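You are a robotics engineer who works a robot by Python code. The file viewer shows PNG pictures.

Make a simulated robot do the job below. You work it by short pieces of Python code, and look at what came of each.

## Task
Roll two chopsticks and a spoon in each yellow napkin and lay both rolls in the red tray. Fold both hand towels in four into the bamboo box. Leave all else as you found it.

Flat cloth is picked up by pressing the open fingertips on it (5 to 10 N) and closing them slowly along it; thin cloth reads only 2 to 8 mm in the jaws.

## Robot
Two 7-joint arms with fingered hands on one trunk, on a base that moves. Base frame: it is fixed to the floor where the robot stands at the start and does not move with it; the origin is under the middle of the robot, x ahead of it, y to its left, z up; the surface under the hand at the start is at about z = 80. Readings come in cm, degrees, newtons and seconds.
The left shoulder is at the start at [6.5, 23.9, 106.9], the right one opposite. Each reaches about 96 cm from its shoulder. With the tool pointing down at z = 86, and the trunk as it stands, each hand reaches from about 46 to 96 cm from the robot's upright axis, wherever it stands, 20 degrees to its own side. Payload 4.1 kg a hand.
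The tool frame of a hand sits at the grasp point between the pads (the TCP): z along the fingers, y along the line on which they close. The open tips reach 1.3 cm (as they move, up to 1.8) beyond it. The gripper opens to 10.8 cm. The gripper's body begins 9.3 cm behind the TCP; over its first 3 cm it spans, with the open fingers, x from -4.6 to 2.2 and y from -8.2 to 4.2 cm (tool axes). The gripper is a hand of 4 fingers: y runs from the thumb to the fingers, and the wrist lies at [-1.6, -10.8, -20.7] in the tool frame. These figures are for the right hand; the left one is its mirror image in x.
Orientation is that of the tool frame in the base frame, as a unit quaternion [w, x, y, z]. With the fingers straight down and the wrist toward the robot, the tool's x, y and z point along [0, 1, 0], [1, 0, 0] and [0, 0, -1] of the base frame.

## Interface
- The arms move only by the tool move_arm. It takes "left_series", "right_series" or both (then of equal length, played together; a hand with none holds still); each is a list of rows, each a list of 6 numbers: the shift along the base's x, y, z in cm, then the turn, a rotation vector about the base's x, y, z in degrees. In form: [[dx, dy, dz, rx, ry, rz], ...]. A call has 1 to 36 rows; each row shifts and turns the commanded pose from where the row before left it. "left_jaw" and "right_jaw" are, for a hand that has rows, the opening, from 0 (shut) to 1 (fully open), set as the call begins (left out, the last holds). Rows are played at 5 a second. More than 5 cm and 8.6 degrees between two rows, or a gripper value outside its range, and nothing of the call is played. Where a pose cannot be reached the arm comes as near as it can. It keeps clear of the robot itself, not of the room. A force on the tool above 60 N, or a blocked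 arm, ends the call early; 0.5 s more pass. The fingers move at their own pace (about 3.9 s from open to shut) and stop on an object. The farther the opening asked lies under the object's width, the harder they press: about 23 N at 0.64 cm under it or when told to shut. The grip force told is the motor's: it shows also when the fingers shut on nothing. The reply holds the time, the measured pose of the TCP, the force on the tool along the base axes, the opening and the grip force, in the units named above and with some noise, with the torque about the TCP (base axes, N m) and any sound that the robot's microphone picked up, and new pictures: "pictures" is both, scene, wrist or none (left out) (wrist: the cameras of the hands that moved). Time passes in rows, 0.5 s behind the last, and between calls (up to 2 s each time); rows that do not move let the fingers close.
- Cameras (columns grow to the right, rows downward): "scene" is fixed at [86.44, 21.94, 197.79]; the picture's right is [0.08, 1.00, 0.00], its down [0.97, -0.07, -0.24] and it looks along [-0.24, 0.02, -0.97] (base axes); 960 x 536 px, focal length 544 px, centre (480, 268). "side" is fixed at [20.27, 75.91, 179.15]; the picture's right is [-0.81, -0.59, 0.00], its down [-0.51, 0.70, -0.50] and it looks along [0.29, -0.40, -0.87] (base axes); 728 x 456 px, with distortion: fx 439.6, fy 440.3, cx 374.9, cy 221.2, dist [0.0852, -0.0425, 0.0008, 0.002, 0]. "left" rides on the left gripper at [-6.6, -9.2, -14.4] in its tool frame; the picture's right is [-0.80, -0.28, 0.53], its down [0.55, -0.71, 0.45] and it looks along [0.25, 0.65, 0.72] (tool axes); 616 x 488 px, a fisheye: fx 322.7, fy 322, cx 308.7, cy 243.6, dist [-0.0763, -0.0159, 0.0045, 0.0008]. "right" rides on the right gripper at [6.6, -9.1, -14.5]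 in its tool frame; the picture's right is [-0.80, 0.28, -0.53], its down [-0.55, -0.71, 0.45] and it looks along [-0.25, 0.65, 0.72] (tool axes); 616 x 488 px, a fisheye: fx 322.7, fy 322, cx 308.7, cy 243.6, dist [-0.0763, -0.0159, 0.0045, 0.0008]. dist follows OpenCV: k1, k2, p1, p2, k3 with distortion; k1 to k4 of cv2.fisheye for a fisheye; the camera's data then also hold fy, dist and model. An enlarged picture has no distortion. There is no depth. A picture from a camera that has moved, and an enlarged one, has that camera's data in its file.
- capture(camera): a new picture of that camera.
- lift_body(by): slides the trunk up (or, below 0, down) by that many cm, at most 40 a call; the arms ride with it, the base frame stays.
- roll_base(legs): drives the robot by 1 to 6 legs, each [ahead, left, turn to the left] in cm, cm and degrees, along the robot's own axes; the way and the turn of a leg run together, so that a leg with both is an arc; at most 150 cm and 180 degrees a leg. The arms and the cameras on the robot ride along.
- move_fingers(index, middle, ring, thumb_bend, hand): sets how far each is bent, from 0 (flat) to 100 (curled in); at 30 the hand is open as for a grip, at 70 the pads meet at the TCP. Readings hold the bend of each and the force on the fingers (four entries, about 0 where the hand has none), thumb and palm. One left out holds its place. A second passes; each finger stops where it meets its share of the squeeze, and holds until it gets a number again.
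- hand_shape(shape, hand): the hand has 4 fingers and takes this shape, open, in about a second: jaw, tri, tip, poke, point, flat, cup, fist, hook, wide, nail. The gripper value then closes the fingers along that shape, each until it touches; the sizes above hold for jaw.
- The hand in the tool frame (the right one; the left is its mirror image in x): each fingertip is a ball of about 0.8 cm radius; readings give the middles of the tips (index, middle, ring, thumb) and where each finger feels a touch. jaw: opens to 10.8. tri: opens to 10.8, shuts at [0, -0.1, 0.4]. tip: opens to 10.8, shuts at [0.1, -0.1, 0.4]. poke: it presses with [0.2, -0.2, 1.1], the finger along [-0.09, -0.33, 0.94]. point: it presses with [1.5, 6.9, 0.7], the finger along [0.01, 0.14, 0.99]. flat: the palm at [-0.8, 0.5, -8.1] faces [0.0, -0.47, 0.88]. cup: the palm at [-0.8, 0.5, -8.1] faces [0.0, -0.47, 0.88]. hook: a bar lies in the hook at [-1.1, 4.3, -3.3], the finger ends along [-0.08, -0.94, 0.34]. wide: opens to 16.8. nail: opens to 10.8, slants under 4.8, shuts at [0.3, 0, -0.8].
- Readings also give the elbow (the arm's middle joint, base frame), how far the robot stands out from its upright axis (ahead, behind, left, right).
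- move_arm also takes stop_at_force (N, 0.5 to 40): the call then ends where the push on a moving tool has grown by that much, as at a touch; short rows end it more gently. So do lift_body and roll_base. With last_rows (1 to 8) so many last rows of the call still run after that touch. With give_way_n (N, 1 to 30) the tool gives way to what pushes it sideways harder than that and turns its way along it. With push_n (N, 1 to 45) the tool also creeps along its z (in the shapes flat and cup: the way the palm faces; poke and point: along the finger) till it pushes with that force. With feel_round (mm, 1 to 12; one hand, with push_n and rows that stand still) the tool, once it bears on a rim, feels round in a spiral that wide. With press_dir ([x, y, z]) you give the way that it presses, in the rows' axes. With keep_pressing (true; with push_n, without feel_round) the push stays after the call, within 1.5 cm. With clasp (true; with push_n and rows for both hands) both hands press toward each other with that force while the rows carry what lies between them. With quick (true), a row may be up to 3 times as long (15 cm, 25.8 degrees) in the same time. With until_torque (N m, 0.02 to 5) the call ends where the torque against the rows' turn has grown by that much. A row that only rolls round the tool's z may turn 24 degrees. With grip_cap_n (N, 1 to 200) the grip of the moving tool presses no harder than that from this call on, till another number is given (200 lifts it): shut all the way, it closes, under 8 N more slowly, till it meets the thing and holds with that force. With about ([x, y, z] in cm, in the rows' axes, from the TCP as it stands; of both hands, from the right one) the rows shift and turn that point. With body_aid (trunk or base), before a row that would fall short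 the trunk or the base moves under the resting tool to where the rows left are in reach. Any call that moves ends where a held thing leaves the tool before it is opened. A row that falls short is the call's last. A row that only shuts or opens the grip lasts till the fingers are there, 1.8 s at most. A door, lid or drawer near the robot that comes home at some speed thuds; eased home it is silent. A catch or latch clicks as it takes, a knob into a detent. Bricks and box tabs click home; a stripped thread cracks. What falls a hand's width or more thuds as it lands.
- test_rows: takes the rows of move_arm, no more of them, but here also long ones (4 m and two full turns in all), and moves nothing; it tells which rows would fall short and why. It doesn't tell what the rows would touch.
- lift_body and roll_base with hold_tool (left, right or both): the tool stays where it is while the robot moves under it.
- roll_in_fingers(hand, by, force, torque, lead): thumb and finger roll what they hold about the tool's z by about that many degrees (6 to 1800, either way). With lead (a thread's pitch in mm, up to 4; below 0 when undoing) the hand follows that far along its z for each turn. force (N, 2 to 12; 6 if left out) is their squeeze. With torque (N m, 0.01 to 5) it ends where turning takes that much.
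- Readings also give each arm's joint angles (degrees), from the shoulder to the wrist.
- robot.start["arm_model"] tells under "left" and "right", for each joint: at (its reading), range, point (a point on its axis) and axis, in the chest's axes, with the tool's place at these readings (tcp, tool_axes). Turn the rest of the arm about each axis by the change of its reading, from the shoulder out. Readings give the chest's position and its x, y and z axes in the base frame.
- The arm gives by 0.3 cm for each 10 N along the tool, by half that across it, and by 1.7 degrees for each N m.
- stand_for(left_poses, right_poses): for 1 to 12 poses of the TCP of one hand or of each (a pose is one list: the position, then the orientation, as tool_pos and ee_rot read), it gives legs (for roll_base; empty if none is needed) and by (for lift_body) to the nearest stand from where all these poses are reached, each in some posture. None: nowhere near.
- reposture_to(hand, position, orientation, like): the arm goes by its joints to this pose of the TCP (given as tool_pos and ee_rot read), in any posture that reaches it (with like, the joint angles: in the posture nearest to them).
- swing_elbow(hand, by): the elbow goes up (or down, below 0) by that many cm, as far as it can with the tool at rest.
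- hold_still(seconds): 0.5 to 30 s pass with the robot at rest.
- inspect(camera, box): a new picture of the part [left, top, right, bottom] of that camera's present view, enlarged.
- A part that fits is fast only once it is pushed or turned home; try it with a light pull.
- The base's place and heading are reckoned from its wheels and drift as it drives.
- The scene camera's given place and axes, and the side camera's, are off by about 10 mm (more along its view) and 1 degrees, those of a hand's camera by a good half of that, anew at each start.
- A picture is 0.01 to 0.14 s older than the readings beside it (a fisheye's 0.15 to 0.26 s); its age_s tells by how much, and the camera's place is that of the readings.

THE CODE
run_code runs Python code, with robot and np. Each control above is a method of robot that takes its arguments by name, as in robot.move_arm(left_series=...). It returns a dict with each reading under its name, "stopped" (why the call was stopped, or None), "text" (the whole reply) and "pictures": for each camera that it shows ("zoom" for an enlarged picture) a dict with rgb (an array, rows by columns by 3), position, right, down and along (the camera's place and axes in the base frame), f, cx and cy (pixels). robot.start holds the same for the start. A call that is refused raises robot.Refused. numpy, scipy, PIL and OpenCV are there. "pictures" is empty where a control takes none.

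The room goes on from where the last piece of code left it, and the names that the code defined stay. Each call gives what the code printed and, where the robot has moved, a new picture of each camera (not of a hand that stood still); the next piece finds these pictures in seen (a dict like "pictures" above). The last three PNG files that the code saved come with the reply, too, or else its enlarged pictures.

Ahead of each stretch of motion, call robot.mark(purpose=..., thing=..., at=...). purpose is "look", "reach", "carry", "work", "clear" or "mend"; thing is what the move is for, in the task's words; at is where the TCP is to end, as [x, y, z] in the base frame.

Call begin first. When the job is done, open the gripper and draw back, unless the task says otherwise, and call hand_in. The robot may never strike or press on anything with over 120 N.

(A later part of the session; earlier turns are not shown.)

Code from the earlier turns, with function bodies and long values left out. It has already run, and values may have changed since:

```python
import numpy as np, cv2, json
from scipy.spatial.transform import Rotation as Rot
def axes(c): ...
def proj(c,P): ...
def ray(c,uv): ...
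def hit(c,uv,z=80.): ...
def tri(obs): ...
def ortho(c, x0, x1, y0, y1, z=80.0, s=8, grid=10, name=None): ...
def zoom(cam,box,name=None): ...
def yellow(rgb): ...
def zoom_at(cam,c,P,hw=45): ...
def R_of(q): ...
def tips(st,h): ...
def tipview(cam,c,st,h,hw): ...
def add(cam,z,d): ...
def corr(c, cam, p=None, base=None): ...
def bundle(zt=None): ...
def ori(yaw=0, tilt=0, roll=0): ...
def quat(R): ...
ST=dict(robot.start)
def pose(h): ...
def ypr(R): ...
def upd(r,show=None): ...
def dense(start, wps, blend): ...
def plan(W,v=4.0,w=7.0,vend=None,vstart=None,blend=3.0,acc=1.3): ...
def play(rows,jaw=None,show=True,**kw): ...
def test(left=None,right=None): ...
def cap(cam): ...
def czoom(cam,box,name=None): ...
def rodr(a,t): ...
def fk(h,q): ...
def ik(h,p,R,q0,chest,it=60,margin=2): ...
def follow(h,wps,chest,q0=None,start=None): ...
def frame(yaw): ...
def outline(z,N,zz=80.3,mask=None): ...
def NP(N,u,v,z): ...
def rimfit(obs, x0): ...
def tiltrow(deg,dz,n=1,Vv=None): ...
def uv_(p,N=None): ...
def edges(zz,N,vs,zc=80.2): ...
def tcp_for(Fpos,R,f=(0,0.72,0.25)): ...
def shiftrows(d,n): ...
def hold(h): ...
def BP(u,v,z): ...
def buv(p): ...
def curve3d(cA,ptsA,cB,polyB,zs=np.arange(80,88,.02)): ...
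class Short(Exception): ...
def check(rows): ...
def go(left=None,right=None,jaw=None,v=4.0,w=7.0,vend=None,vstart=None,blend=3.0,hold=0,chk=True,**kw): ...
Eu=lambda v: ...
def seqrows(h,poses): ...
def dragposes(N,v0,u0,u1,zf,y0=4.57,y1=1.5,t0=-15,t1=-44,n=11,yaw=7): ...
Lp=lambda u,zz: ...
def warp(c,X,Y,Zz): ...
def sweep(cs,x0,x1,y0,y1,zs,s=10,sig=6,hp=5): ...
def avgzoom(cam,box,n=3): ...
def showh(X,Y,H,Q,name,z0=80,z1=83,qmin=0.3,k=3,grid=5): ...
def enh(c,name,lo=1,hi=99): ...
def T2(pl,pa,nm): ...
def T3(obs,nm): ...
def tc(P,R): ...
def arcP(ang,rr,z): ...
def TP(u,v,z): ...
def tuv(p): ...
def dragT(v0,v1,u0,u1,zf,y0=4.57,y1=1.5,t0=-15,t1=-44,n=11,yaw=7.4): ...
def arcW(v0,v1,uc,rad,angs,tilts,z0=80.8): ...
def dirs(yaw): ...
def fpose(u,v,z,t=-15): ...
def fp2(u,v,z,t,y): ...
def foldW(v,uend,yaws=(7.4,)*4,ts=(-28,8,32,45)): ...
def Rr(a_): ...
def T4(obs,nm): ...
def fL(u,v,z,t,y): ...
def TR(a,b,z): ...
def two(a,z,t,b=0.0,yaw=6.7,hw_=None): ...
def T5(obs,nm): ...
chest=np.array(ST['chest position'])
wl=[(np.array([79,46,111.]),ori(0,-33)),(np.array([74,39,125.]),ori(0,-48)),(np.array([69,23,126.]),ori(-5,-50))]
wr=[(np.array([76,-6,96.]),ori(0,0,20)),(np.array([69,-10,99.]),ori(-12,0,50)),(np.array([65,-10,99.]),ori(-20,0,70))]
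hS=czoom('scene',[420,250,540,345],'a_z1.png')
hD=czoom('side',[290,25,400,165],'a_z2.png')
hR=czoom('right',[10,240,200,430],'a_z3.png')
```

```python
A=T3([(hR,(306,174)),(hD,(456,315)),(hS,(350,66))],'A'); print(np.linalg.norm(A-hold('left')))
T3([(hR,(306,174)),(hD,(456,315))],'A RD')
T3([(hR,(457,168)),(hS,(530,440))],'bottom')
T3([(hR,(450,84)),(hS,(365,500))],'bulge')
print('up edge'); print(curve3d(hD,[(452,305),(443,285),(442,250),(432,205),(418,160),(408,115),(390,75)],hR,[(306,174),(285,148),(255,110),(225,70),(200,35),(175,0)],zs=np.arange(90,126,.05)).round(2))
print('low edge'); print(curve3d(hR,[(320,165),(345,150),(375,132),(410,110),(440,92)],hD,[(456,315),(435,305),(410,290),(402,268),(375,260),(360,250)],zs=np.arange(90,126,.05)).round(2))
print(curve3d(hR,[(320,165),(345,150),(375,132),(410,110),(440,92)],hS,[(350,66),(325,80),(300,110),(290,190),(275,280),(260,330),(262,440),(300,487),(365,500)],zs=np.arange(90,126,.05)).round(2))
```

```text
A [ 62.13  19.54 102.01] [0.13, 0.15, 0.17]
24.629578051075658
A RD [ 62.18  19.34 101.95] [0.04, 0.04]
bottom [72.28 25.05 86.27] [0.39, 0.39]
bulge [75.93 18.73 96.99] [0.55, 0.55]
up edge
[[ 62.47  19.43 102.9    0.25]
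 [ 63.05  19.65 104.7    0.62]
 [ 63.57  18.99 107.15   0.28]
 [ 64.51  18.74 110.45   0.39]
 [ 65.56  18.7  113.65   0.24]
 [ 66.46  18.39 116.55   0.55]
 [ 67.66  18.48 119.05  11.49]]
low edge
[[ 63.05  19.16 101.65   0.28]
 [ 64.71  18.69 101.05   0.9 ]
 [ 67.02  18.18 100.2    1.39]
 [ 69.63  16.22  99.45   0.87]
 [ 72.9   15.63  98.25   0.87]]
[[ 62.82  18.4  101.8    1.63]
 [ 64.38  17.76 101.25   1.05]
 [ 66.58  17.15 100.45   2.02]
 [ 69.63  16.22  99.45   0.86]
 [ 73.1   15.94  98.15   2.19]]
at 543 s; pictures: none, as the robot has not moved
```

```python
chest=np.array(ST['chest position']); Pl=hold('left')
e_up=np.array([0.27,-0.05,0.96]); e_lo=np.array([0.9,-0.3,-0.32]); Pg=A+2*e_up+2*e_lo
for dyaw,Pn in((0,Pl),(25,np.array([70,17,125.4])),(40,np.array([70,20,125.4]))):
    Q=Rot.from_euler('z',dyaw,degrees=True); G=Pn+Q.apply(Pg-Pl); head=-15+dyaw
    print('dyaw',dyaw,'G',G.round(1))
    Rl2=Q*pose('left')[1]
    follow('left',[(tc(Pn,Rl2),Rl2)],chest)
    Rg=ori(head+12-90,0,80); zt=Rg.apply([0,0,1])
    follow('right',[(tc(G-zt*6,Rg),Rg),(tc(G,Rg),Rg)],chest)
```

```text
dyaw 0 G [ 64.5  18.8 103.3]
   left [ 69.1   23.02 125.93] [ -5.2 -50.1   0.1] err 0.0 [ 46.  25. -34. 133. -15. -94.  53.] elbow [ 44.  46. 104.]
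   right [ 58.16404187  18.77326843 104.4520839 ] [-93.   0.  80.] err 0.0 [ 13. -21. -53.  83. -91. -99. 151.] elbow [22.  4. 92.]
   right [ 64.06479052  18.4640233  103.41019483] [-93.   0.  80.] err 0.0 [ 19. -21. -46.  76. -87. -96. 155.] elbow [26.  4. 93.]
dyaw 25 G [ 67.5  11.3 103.3]
   left [ 69.93350392  17.03038494 125.9609412 ] [ 19.8 -50.1   0.1] err 0.0 [  57.    8.  -44.  112.  -40. -113.   57.] elbow [ 48.  33. 107.]
   right [ 61.81690622   8.55980343 104.4830251 ] [-68.  -0.  80.] err 0.0 [-12. -21. -33. 111. -82. -41. 130.] elbow [ 9.  3. 91.]
   right [ 67.29549331  10.7732963  103.44113603] [-68.  -0.  80.] err 0.0 [ -2. -21. -29. 101. -82. -43. 135.] elbow [15.  3. 91.]
dyaw 40 G [ 69.1  13.8 103.3]
   left [ 69.92790552  20.01213914 125.9609412 ] [ 34.8 -50.1   0.1] err 0.0 [  56.    0.  -37.  102.  -57. -113.   51.] elbow [ 46.  28. 106.]
   right [ 64.280222     9.72945564 104.4830251 ] [-53.   0.  80.] err 0.0 [ -9. -21. -29. 116. -51. -32. 101.] elbow [11.  3. 91.]
   right [ 68.99923665  13.28548824 103.44113603] [-53.   0.  80.] err 0.0 [ -0. -21. -26. 104. -59. -32. 114.] elbow [16.  3. 91.]
at 543 s; pictures: none, as the robot has not moved
```

```python
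dyaw=15; Pn=np.array([70.,12.,124.0])
Q=Rot.from_euler('z',dyaw,degrees=True); G=Pn+Q.apply(Pg-Pl); print(G)
Rl2=ori(-5+dyaw,-55)
Rg=ori(-66,0,80); zt=Rg.apply([0,0,1])
wl=[(tc(Pn,Rl2),Rl2)]; wr=[(tc(G-np.array([8,1.5,-0.5]),Rg),Rg)]
rows=plan({'left':wl,'right':wr},v=3,vend=0.5)
try: check(rows); print('ok')
except Short as e: print(e)
follow('left',wl,chest); follow('right',wr+[(tc(G,Rg),Rg)],chest)
print(ST['right_joint angles'],ST['right_elbow'],ST['left_joint angles'],ST['left_elbow'])
```

```text
[ 66.54941746   6.80556811 101.9209412 ]
ok
   left [ 69.89243419  12.03334624 124.55436236] [ 10. -55.  -0.] err 0.0 [  55.    9.  -50.  112.  -40. -104.   62.] elbow [ 47.  34. 106.]
   right [ 58.35906303   4.78660916 102.54113603] [-66.   0.  80.] err 0.0 [-23. -21. -31. 118. -79. -29. 126.] elbow [ 4.  3. 92.]
   right [ 66.35906303   6.28660916 102.04113603] [-66.   0.  80.] err 0.0 [ -7. -21. -24. 106. -76. -34. 128.] elbow [12.  3. 90.]
[1.4, 12.0, 7.9, 126.1, 51.6, -57.6, 43.3] [17.4, -20.4, 88.6] [46.8, 24.4, -34.5, 133.8, -15.5, -94.7, 52.6] [44.4, 45.7, 104.2]
at 544 s; pictures: scene, side
```

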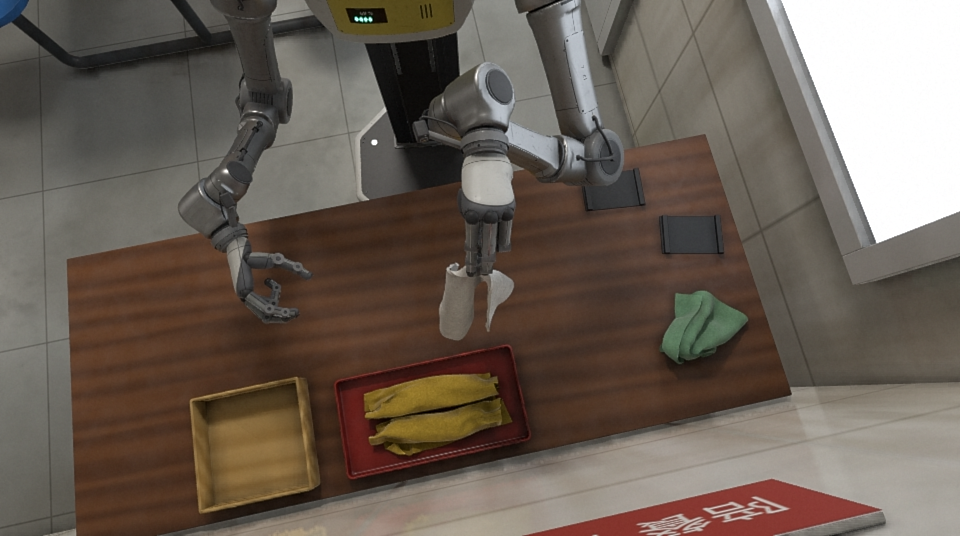

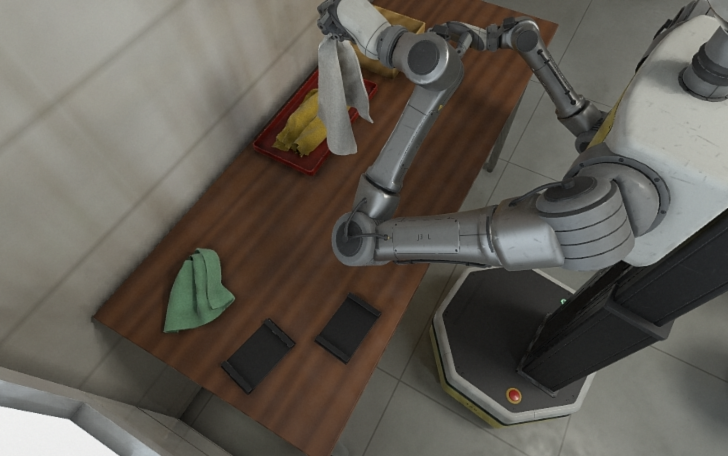

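```python
Rg=ori(-64,0,72)
wr=[(tc(G-np.array([8,1.8,-1.5]),Rg),Rg)]
robot.mark(purpose='reach',thing='white hand towel (second corner)',at=[float(x) for x in tc(G,Rg)])
r=go(left=wl,right=wr,jaw={'right':0.38},v=2.2,w=5,vstart=0.5,vend=0.3,hold=3)
print(ST['right_joint angles'],ST['right_elbow'],ST['left_joint angles'],ST['left_elbow'])
```

```text
t 549.0 left [69.78, 12.02, 124.59] ypr [  9.9 -55.   -0.1] F [0.7, -2.7, 3.7] w 0.0 g 14.4 ff [0.0, 0.0, 0.1, 0.0, 0.1, 0.0]
t 549.0 right [58.35, 4.45, 103.65] ypr [-64.   -0.3  72.1] F [-2.8, -1.7, 0.9] w 4.12 g 0.0 ff [0.1, 0.0, 0.0, 0.0, 0.0, 0.1]
[5.4, 11.7, -51.8, 126.3, -59.2, -78.9, 130.2] [19.0, -17.3, 88.3] [55.9, 8.9, -50.5, 112.8, -40.2, -105.1, 62.1] [47.2, 33.7, 105.9]
at 549 s; pictures: scene, right, left, side
```

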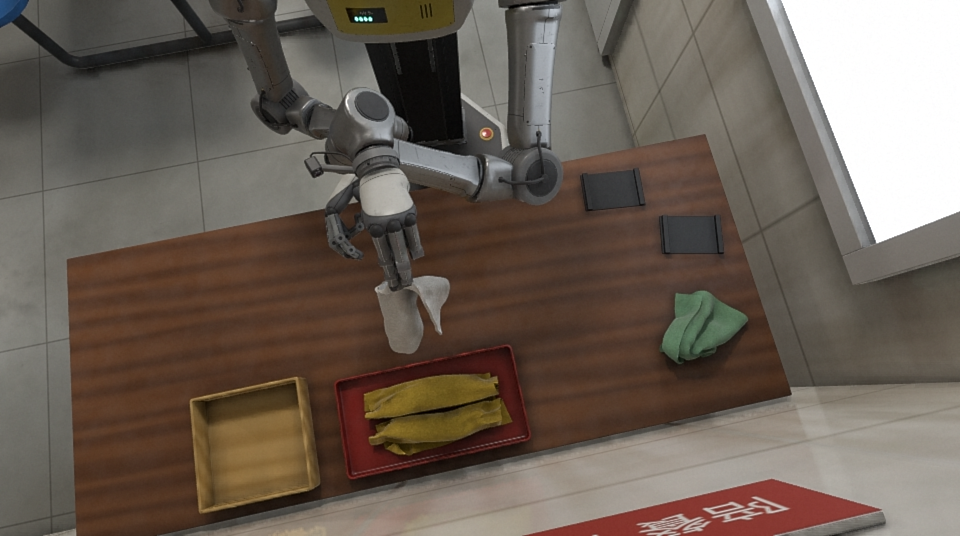

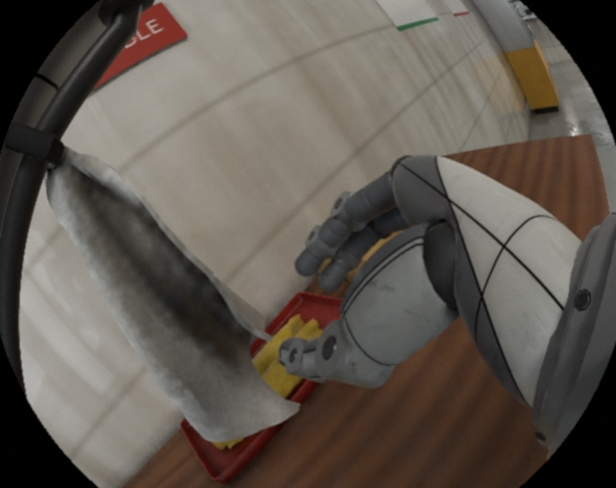

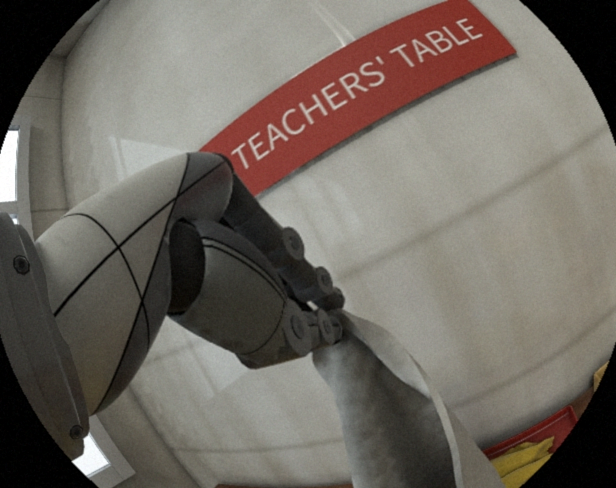

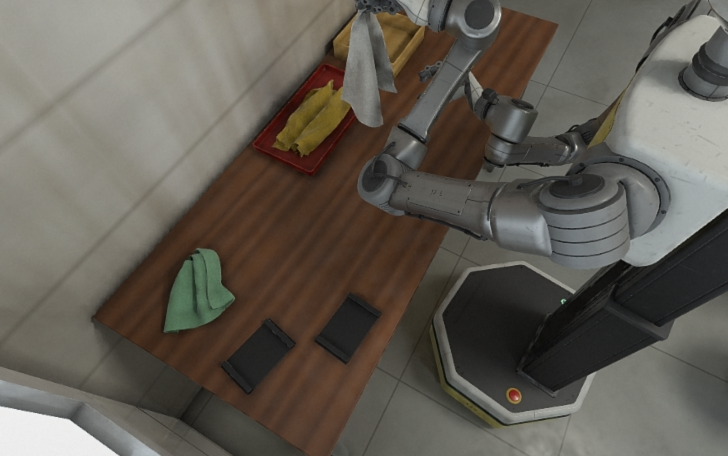

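```python
hS=czoom('scene',[350,255,470,360],'a_z1.png')
hD=czoom('side',[335,20,435,130],'a_z2.png')
hR=czoom('right',[190,250,330,390],'a_z3.png')
```

```text
at 552 s; pictures: a_z1.png, a_z2.png, a_z3.png
```

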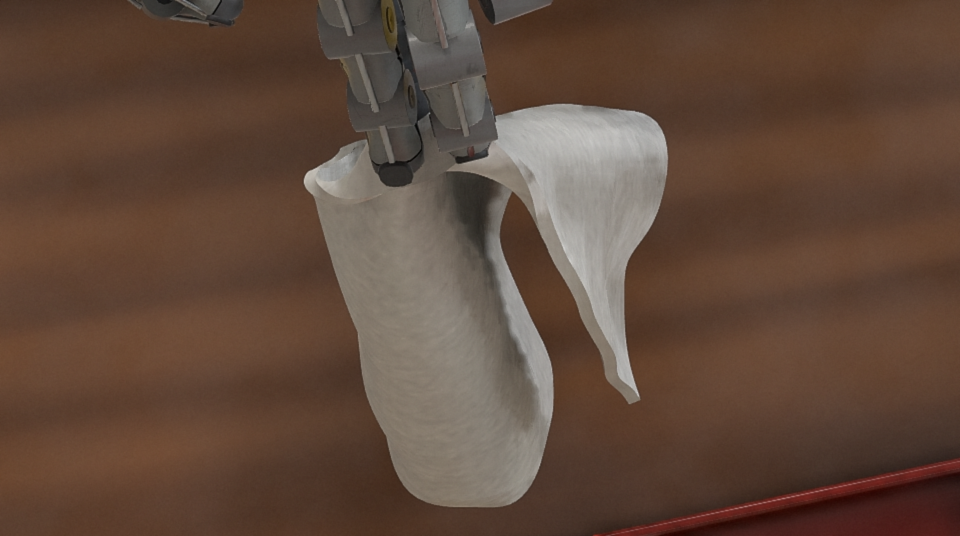

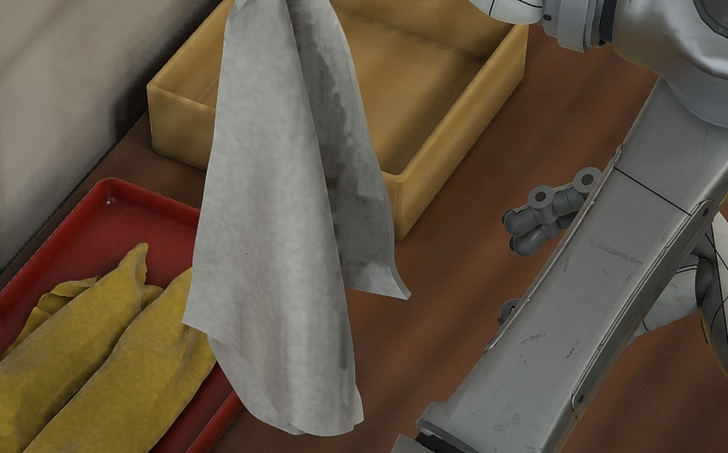

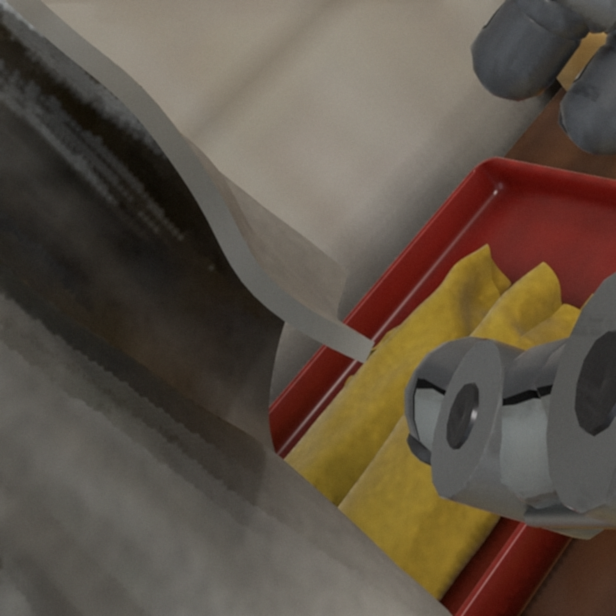

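```python
A=T3([(hR,(368,352)),(hD,(409,297))],'A')
E=curve3d(hD,[(403,285),(395,265),(394,235),(388,195),(375,150)],hR,[(368,352),(300,318),(255,285),(225,235),(190,175),(140,110),(80,55),(20,5)],zs=np.arange(95,120,.05)); print(E.round(2))
print(curve3d(hD,[(395,296),(370,293),(348,288)],hR,[(368,345),(338,318),(345,268),(300,240),(240,195)],zs=np.arange(95,120,.05)).round(2))
print(tips(ST,'right').round(2), hold('right'))
print('B',T3([(hD,(184,322)),(hS,(610,380))],'B'))
```

```text
A [ 64.16   7.23 100.64] [0.01, 0.01]
[[ 64.39   7.58 101.7    0.65]
 [ 64.84   7.82 103.15   1.1 ]
 [ 65.25   7.42 104.85   1.35]
 [ 65.9    7.19 107.2    1.16]
 [ 66.85   7.19 109.8   15.63]]
[[ 65.2    7.14 100.05   5.13]
 [ 67.07   7.03  99.15   0.38]
 [ 68.71   6.99  98.6    0.55]]
[[ 60.21   2.31 104.79]
 [ 59.82   1.96 103.06]
 [ 52.3    1.99 102.75]
 [ 57.28   7.   103.11]] [ 58.50421992   4.96561994 103.47578092]
B [74.08 15.25 99.53] [0.49, 0.49]
B [74.08 15.25 99.53]
at 552 s; pictures: none, as the robot has not moved
```

```python
Rg=ori(-68,0,72); G=np.array([66.4,7.4,101.6])
wr=[(tc(np.array([62.3,7.4,102.4]),Rg),Rg),(tc(G,Rg),Rg)]
robot.mark(purpose='reach',thing='white hand towel (second corner)',at=[float(x) for x in wr[-1][0]])
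r=go(right=wr,v=1.5,vend=0.5,blend=2)
hR=czoom('right',[220,230,380,390],'a_z3.png')
hD=czoom('side',[360,50,440,120],'a_z2.png')
```

```text
Traceback (most recent call last):
  File "code196", line 5, in <module>
    r=go(right=wr,v=1.5,vend=0.5,blend=2)
  File "code47", line 17, in go
    if chk: check(rows)
            ~~~~~^^^^^^
  File "code47", line 13, in check
    if 'short' in t: raise Short(t)
                     ^^^^^^^^^^^^^^
Short: right hand would fall short: row 4, 5, 6, 7 (row 4: the arm would meet the other arm; short by 0.5 cm and 0.0 degrees; the last pose is in reach with the trunk moved by 5.0 cm; with body_aid the robot looks for a place from which the rows are in reach)
right fingertips at the last pose, as now bent (base frame): [[67.9, 4.7, 102.7], [67.5, 4.3, 101.0], [60.1, 4.9, 100.8], [65.3, 9.5, 101.0]]
at 552 s; pictures: scene, side
```

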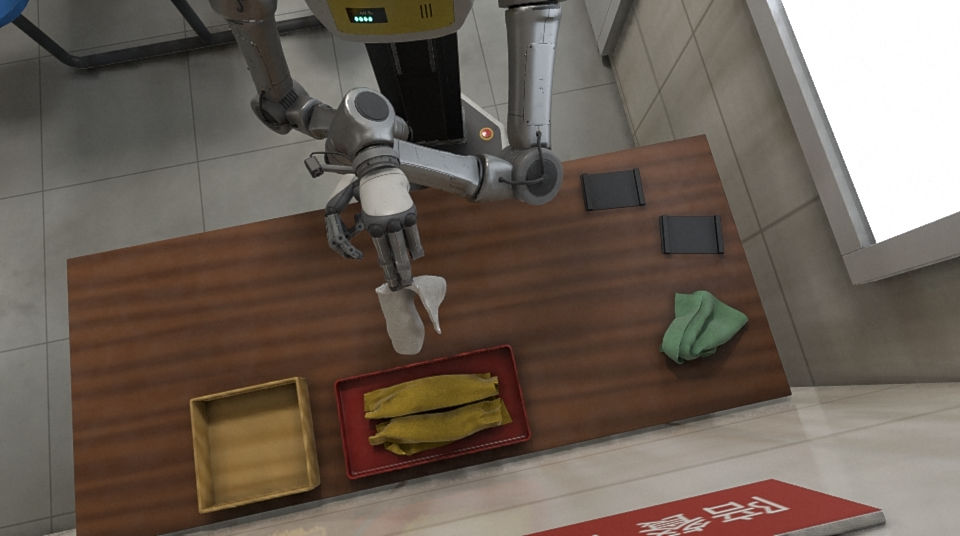

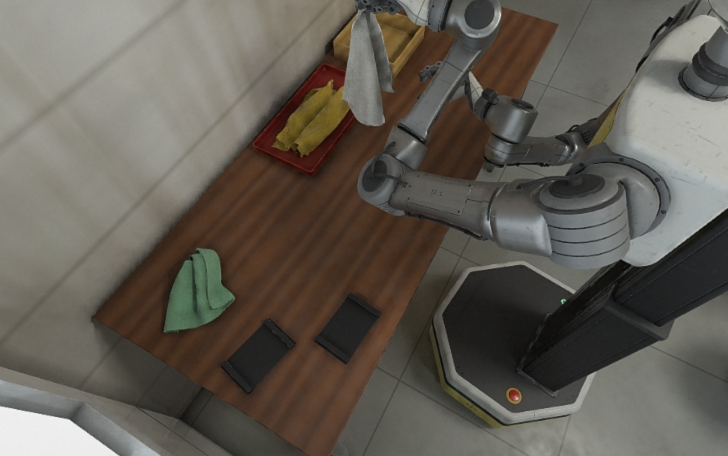

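```python
for yw,rl in((-62,84),(-56,84),(-56,90),(-50,90)):
    Rg=ori(yw,0,rl)
    wr=[(tc(np.array([62.3,7.2,102.0]),Rg),Rg),(tc(G,Rg),Rg)]
    rows=plan({'right':wr},v=1.5,vend=0.5,blend=2)
    try: check(rows); print(yw,rl,'ok')
    except Short as e: print(yw,rl,str(e)[:160])
```

```text
-62 84 ok
-56 84 ok
-56 90 ok
-50 90 ok
at 552 s; pictures: scene, side
```

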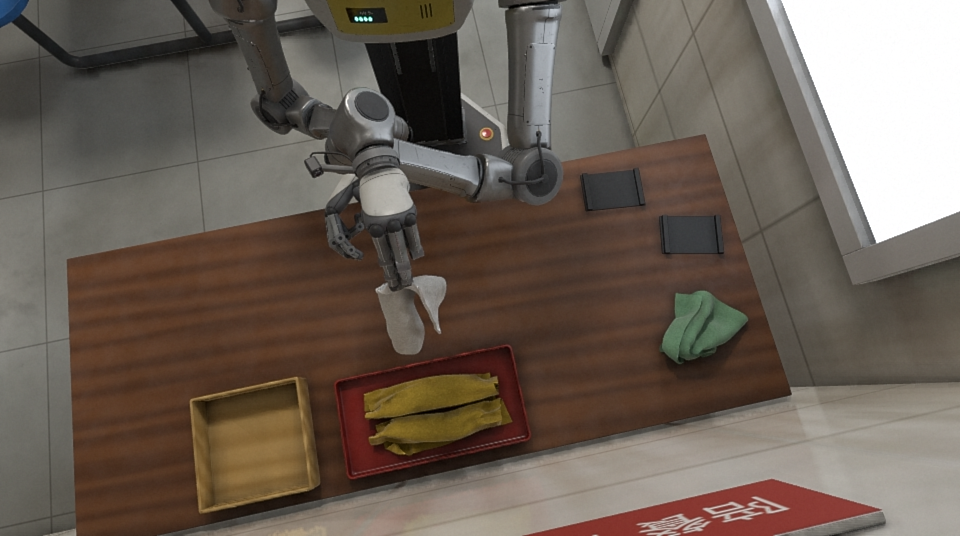

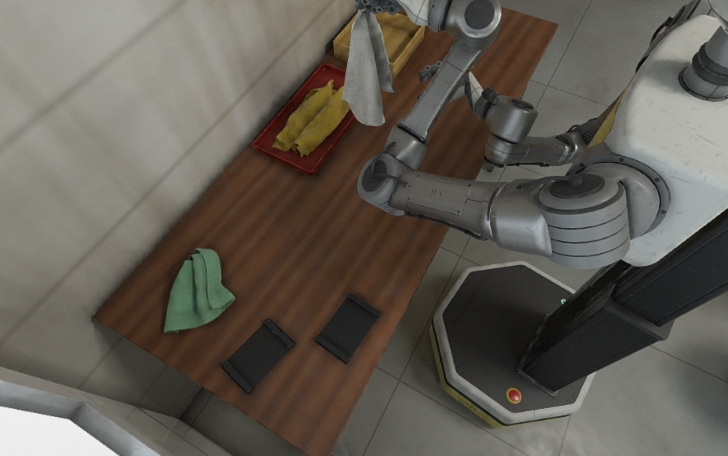

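```python
Rg=ori(-62,0,85)
wr=[(tc(np.array([62.3,7.2,102.0]),Rg),Rg),(tc(G,Rg),Rg)]
robot.mark(purpose='reach',thing='white hand towel (second corner)',at=[float(x) for x in wr[-1][0]])
r=go(right=wr,v=1.5,w=4,vend=0.5,blend=2)
hR=czoom('right',[220,230,380,390],'a_z3.png')
hD=czoom('side',[360,50,440,120],'a_z2.png')
```

```text
t 554.3 right [66.24, 6.89, 101.6] ypr [-61.8  -0.1  85. ] F [-3.5, -1.6, 0.5] w 4.12 g 0.0 ff [0.0, 0.1, 0.0, 0.0, 0.1, 0.0]
at 555 s; pictures: scene, right, side, a_z3.png, a_z2.png
```

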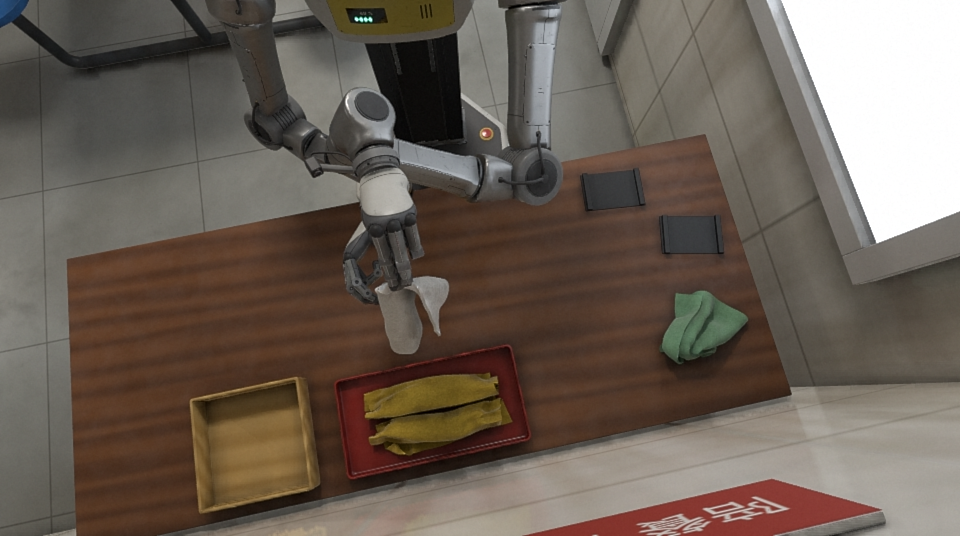

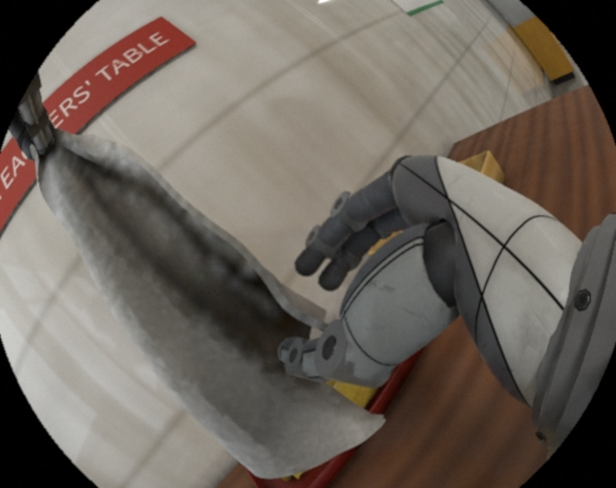

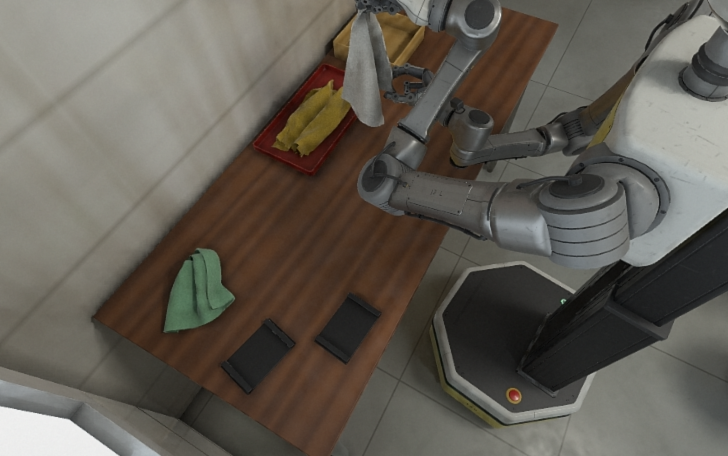

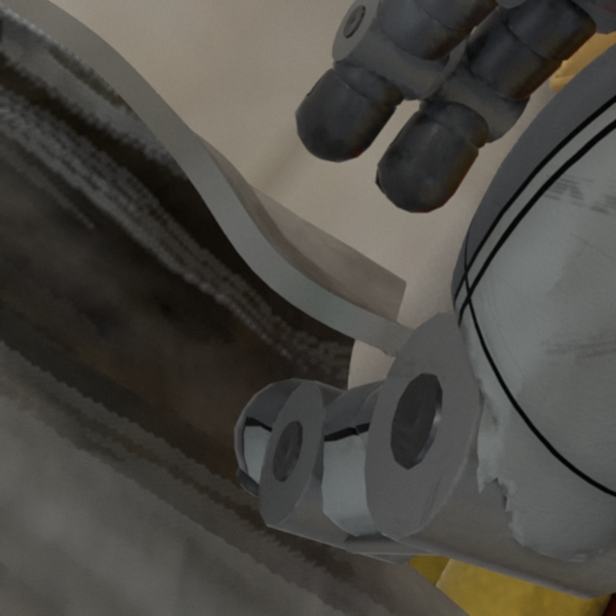

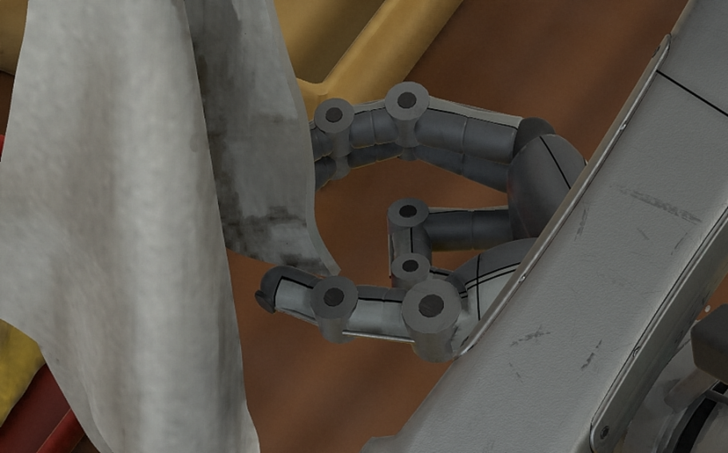

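```python
r=play({'right':[[0.]*6]*9},jaw=0.0,grip_cap_n=14)
hR=czoom('right',[220,230,380,390],'a_z3.png')
hD=czoom('side',[360,50,440,120],'a_z2.png')
print(np.linalg.norm(hold('left')-hold('right')))
```

```text
t 559.3 right [66.23, 6.88, 101.6] ypr [-61.8  -0.1  84.9] F [-3.7, -1.7, 0.5] w 0.0 g 13.5 ff [0.1, 0.0, 0.0, 0.0, 0.0, 0.0]
23.24640181782327
at 560 s; pictures: scene, right, side, a_z3.png, a_z2.png
```

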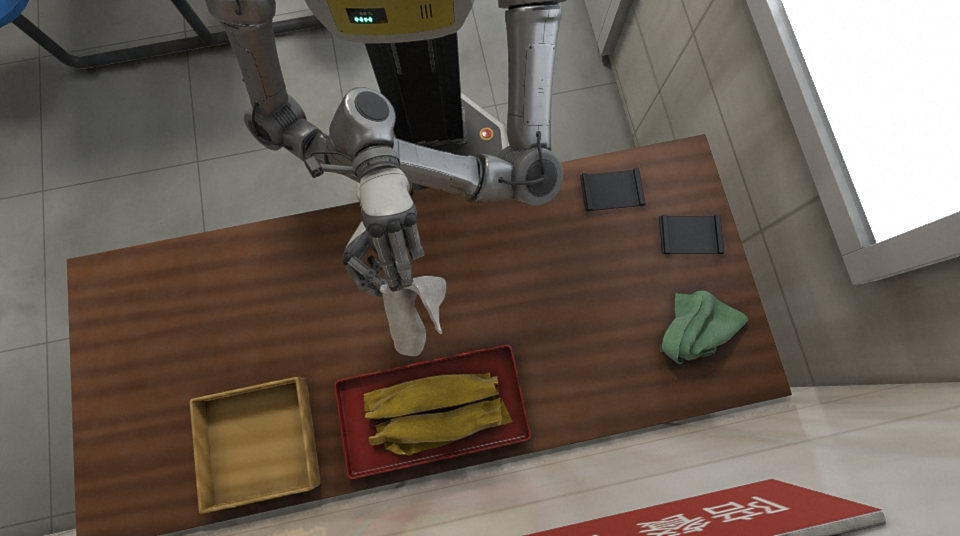

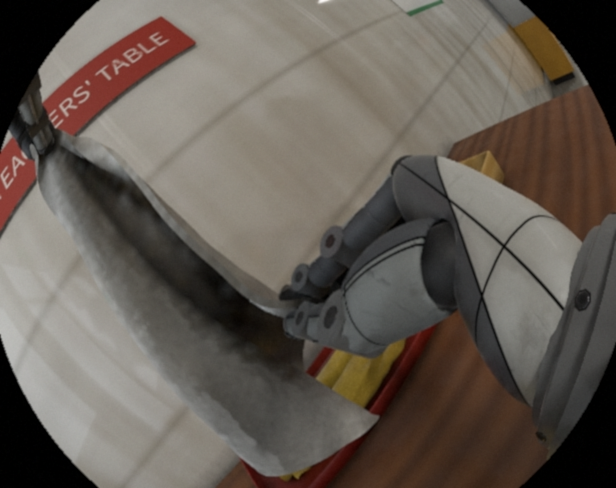

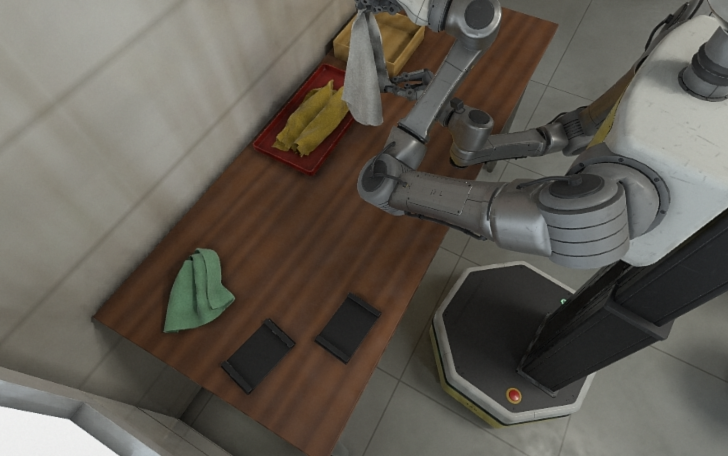

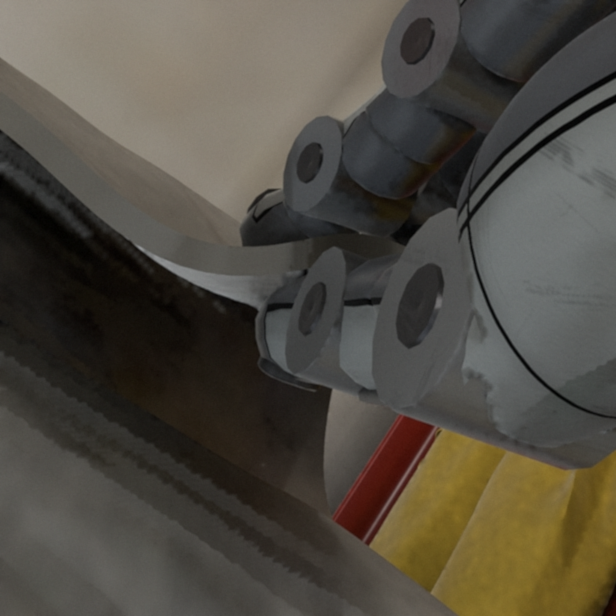

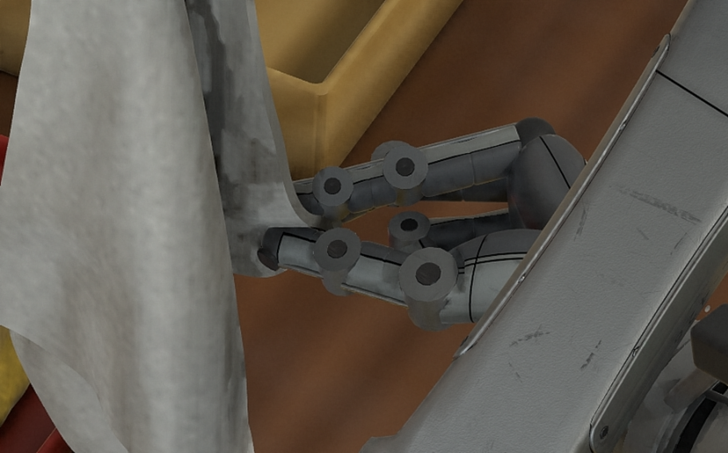

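```python
def twoT(u,vc,z,t,hw_,roll=0.,yaw=7.4):
    Rl_=ori(yaw,t,-roll); Rr_=ori(yaw,t,roll)
    return (tc(TP(u,vc+hw_,z),Rl_),Rl_),(tc(TP(u,vc-hw_,z),Rr_),Rr_)
def tryW(W,**kw):
    rows=plan({'left':[w[0] for w in W],'right':[w[1] for w in W]},**kw)
    try: check(rows); print('ok',len(rows['left'])); return True
    except Short as e: print(str(e)[:500]); return False
hwT=11.7
def spread(vc,u,z):
    m=np.array([67.5,4.0,112.5]); d=np.array([0.05,0.707,0.705])*11.5
    Ra=ori(5,-45,-5); Rb=ori(-25,-15,48)
    return [((tc(m+d,Ra),Ra),(tc(m-d,Rb),Rb)), twoT(u,vc,z,-25,hwT,roll=10)]
for vc in(-5,-15):
    W=spread(vc,20,111)+[twoT(17,vc,107,-22,hwT,10),twoT(30.5,vc,95,-10,hwT,5),twoT(25,vc,93.5,-30,hwT,0),twoT(19,vc,83,-45,hwT,0)]
    print(vc); tryW(W,v=3)
```

```text
-5
ok 30
-15
ok 31
at 560 s; pictures: scene, side
```

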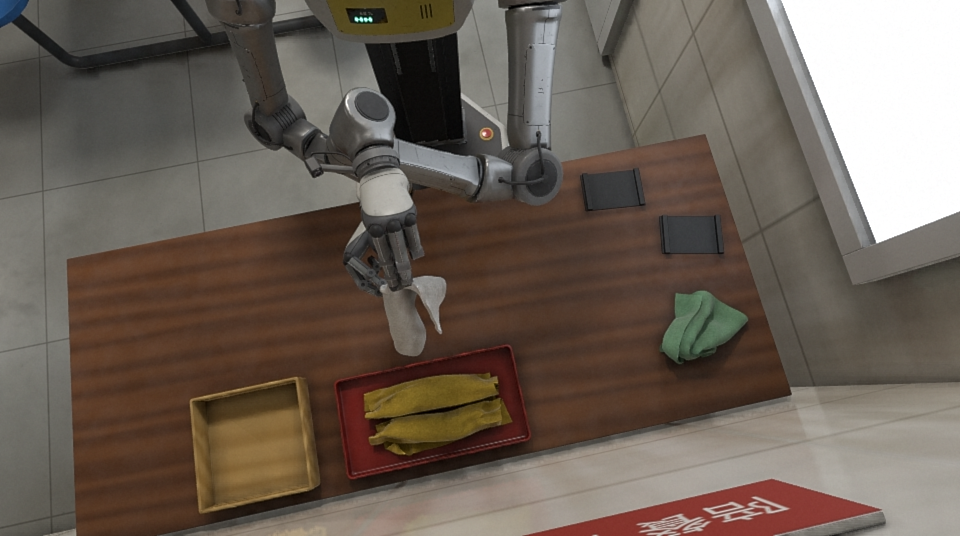

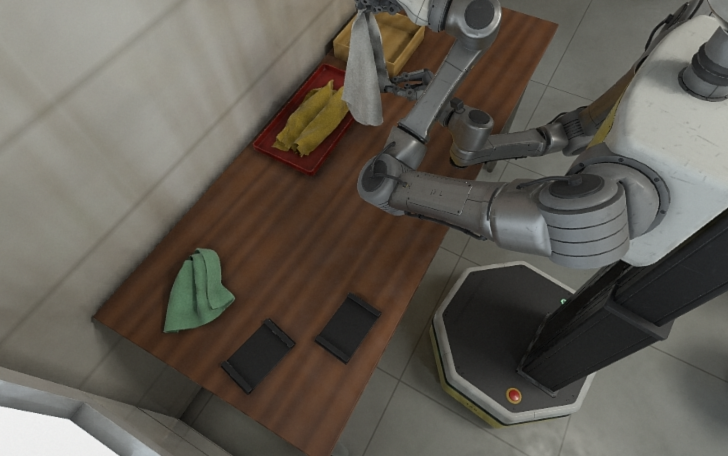

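```python
vc=-4
W=spread(vc,17,111)
robot.mark(purpose='work',thing='white hand towel (spread it)',at=[float(x) for x in W[-1][1][0]])
r=go(left=[w[0] for w in W],right=[w[1] for w in W],v=2.5,w=6,vstart=0.6,vend=0.4,blend=8,hold=2)
print(ST['right_joint angles'],ST['left_joint angles'])
hS=czoom('scene',[270,220,470,330],'a_z1.png')
hD=czoom('side',[370,40,520,200],'a_z2.png')
```

```text
t 564.6 left [56.74, 9.94, 111.67] ypr [  7.4 -25.6  -9.6] F [0.1, -1.7, 2.3] w 0.0 g 13.9 ff [0.1, 0.1, 0.0, 0.0, 0.1, 0.1]
t 564.6 right [59.59, -13.42, 111.56] ypr [  7.  -25.   10.5] F [-1.6, 1.3, 0.7] w 0.0 g 14.3 ff [0.0, 0.0, 0.0, 0.0, 0.1, 0.0]
[52.8, 97.3, -74.4, 144.4, 1.5, -38.0, 100.2] [33.0, -9.8, -47.7, 128.5, -39.7, -115.4, 47.9]
at 566 s; pictures: scene, right, left, side, a_z1.png, a_z2.png
```

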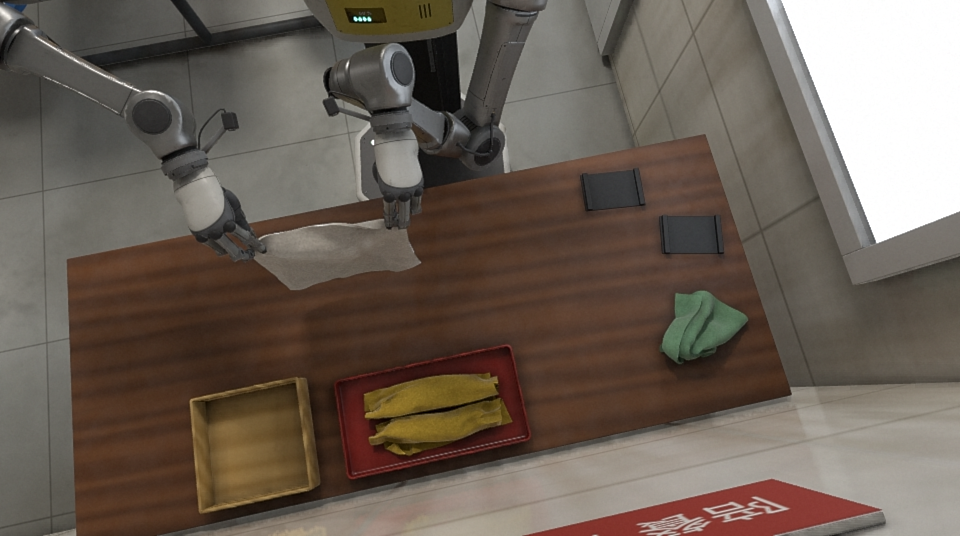

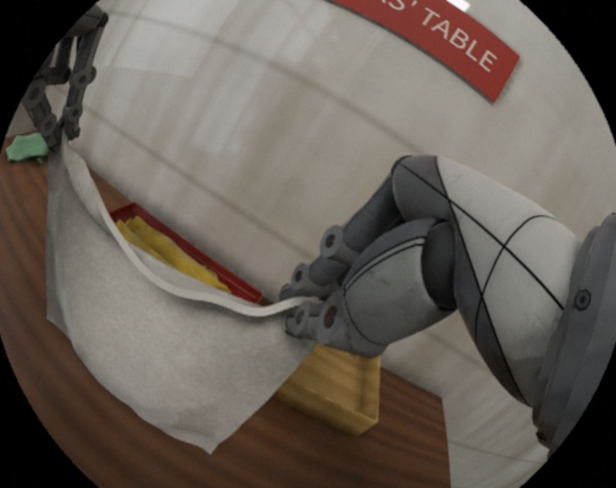

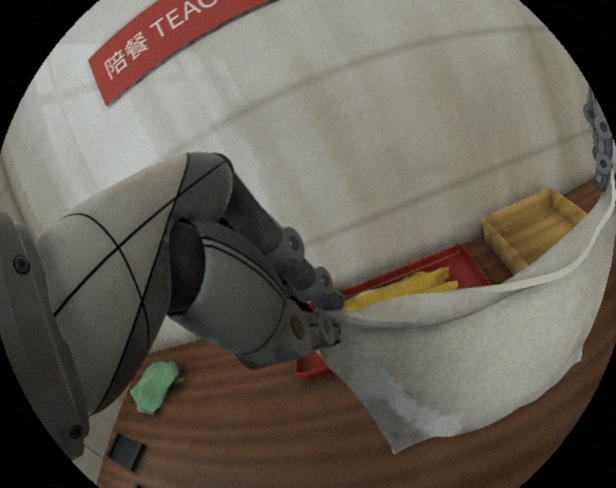

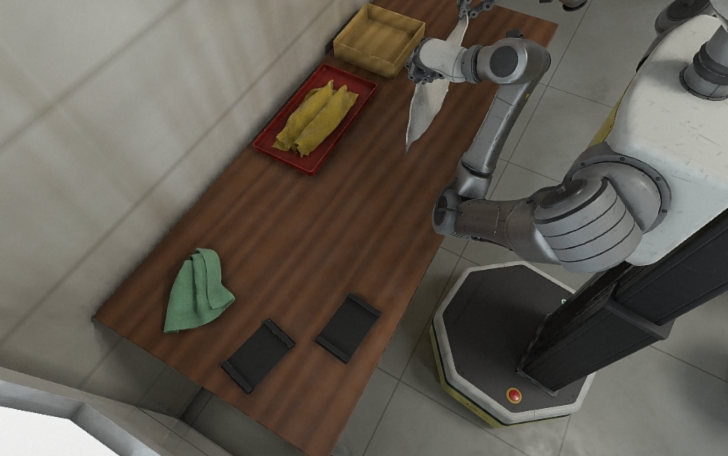

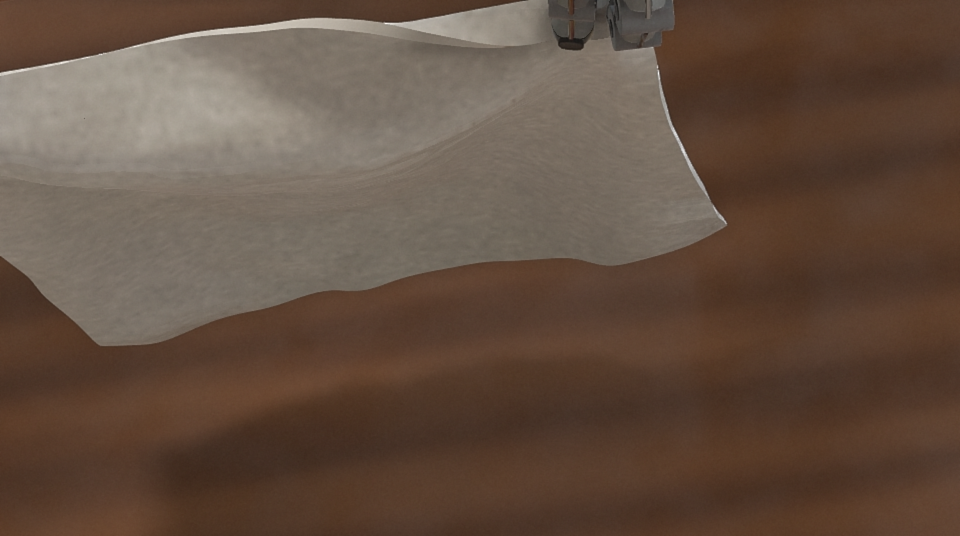

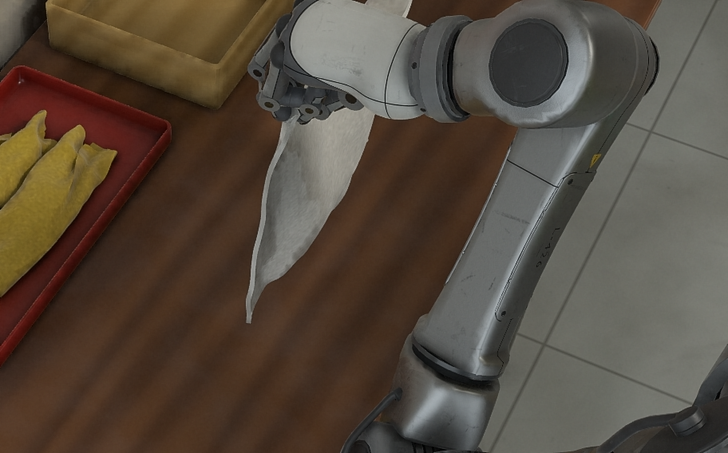

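```python
cL=cap('left'); cR=cap('right'); cS=cap('scene')
BL=T4([(cL,(394,453)),(cR,(47,318)),(hS,(727,223)),(hD,(249,322))],'bottom left')
BR=T4([(cL,(580,359)),(cR,(211,453)),(hS,(100,345))],'bottom right')
print('width',np.linalg.norm(BL-BR),tuv(hold('left')),hold('left')[2],tuv(hold('right')),hold('right')[2])
top=curve3d(cR,[(280,306),(260,311),(240,307),(200,296),(170,288),(145,272),(125,247),(108,215),(90,175),(72,150)],cL,[(345,316),(380,322),(420,322),(460,305),(490,291),(520,284),(550,274),(580,250),(600,222),(612,190)],zs=np.arange(100,116,.03)); print(np.c_[tuv(top[:,:3]),top[:,2:].round(2)])
print('top len',np.linalg.norm(np.diff(top[:,:3],axis=0),axis=1).sum())
bot=curve3d(hS,[(700,240),(610,265),(560,258),(450,268),(360,290),(240,312),(160,342)],cR,[(47,318),(62,333),(78,362),(100,385),(135,410),(165,432),(211,453)],zs=np.arange(80,95,.03)); print(np.c_[tuv(bot[:,:3]),bot[:,2:].round(2)])
```

```text
bottom left uv [18.47  9.2 ] z 85.22 [0.23, 0.53, 0.45, 0.41]
bottom right uv [ 18.5 -18.4] z 84.88 [0.01, 0.44, 0.43]
width 27.605233199522146 [[17.21  7.65]] 111.15086121391008 [[ 17.04 -15.74]] 111.0274239959965
[[ 1.5620e+01 -1.4210e+01  1.1164e+02  2.0000e-02]
 [ 1.5890e+01 -1.3490e+01  1.1044e+02  1.7000e-01]
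 [ 1.5550e+01 -1.2460e+01  1.1017e+02  3.1000e-01]
 [ 1.5390e+01 -1.0210e+01  1.0930e+02  1.0000e-01]
 [ 1.7380e+01 -7.6100e+00  1.0651e+02  3.0000e-02]
 [ 1.5050e+01 -6.5100e+00  1.0846e+02  6.1700e+00]
 [ 2.4800e+01  1.7500e+00  1.0003e+02  8.7000e-01]
 [ 1.2160e+01 -4.8500e+00  1.1251e+02  7.0000e-02]
 [ 1.0250e+01 -4.6900e+00  1.1503e+02  7.0000e-02]
 [ 1.7830e+01  6.3400e+00  1.1014e+02  2.5000e-01]]
top len 64.15456882983922
[[ 19.02   7.85  83.54   0.17]
 [ 18.71   3.42  81.14   0.17]
 [ 18.21   1.37  82.28   0.29]
 [ 17.86  -3.46  83.12   0.09]
 [ 18.09  -7.53  83.39   0.14]
 [ 18.06 -12.88  83.69   0.54]
 [ 18.68 -16.56  83.72   0.15]]
at 567 s; pictures: none, as the robot has not moved
```

```python
hwT=11.95
W=[twoT(16.6,vc,108.2,-22,hwT,10),twoT(19.5,vc,105.3,-20,hwT,10),twoT(33.8,vc,92.8,-8,hwT,3)]
robot.mark(purpose='work',thing='white hand towel (first fold)',at=[float(x) for x in W[-1][1][0]])
r=go(left=[w[0] for w in W],right=[w[1] for w in W],v=1.5,w=5,vstart=0.6,vend=0.6,blend=2)
print(ST['right_joint angles'],ST['left_joint angles'])
cL=cap('left'); cR=cap('right'); cS=cap('scene')
hS=czoom('scene',[260,235,460,365],'a_z1.png')
```

```text
t 571.5 left [73.4, 12.33, 93.18] ypr [ 7.4 -8.1 -3.1] F [2.1, 1.4, 1.7] w 0.0 g 13.8 ff [0.0, 0.0, 0.0, 0.0, 0.1, 0.0]
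t 571.5 right [76.43, -11.38, 93.15] ypr [ 7.7 -8.4  3.1] F [-1.4, 1.0, 1.6] w 0.0 g 14.5 ff [0.1, 0.0, 0.0, 0.1, 0.0, 0.0]
[65.4, 64.8, -90.5, 106.8, 24.8, -36.9, 80.2] [39.8, 8.1, -45.2, 96.3, -5.9, -95.8, 69.0]
at 572 s; pictures: scene, right, left, side, a_z1.png
```

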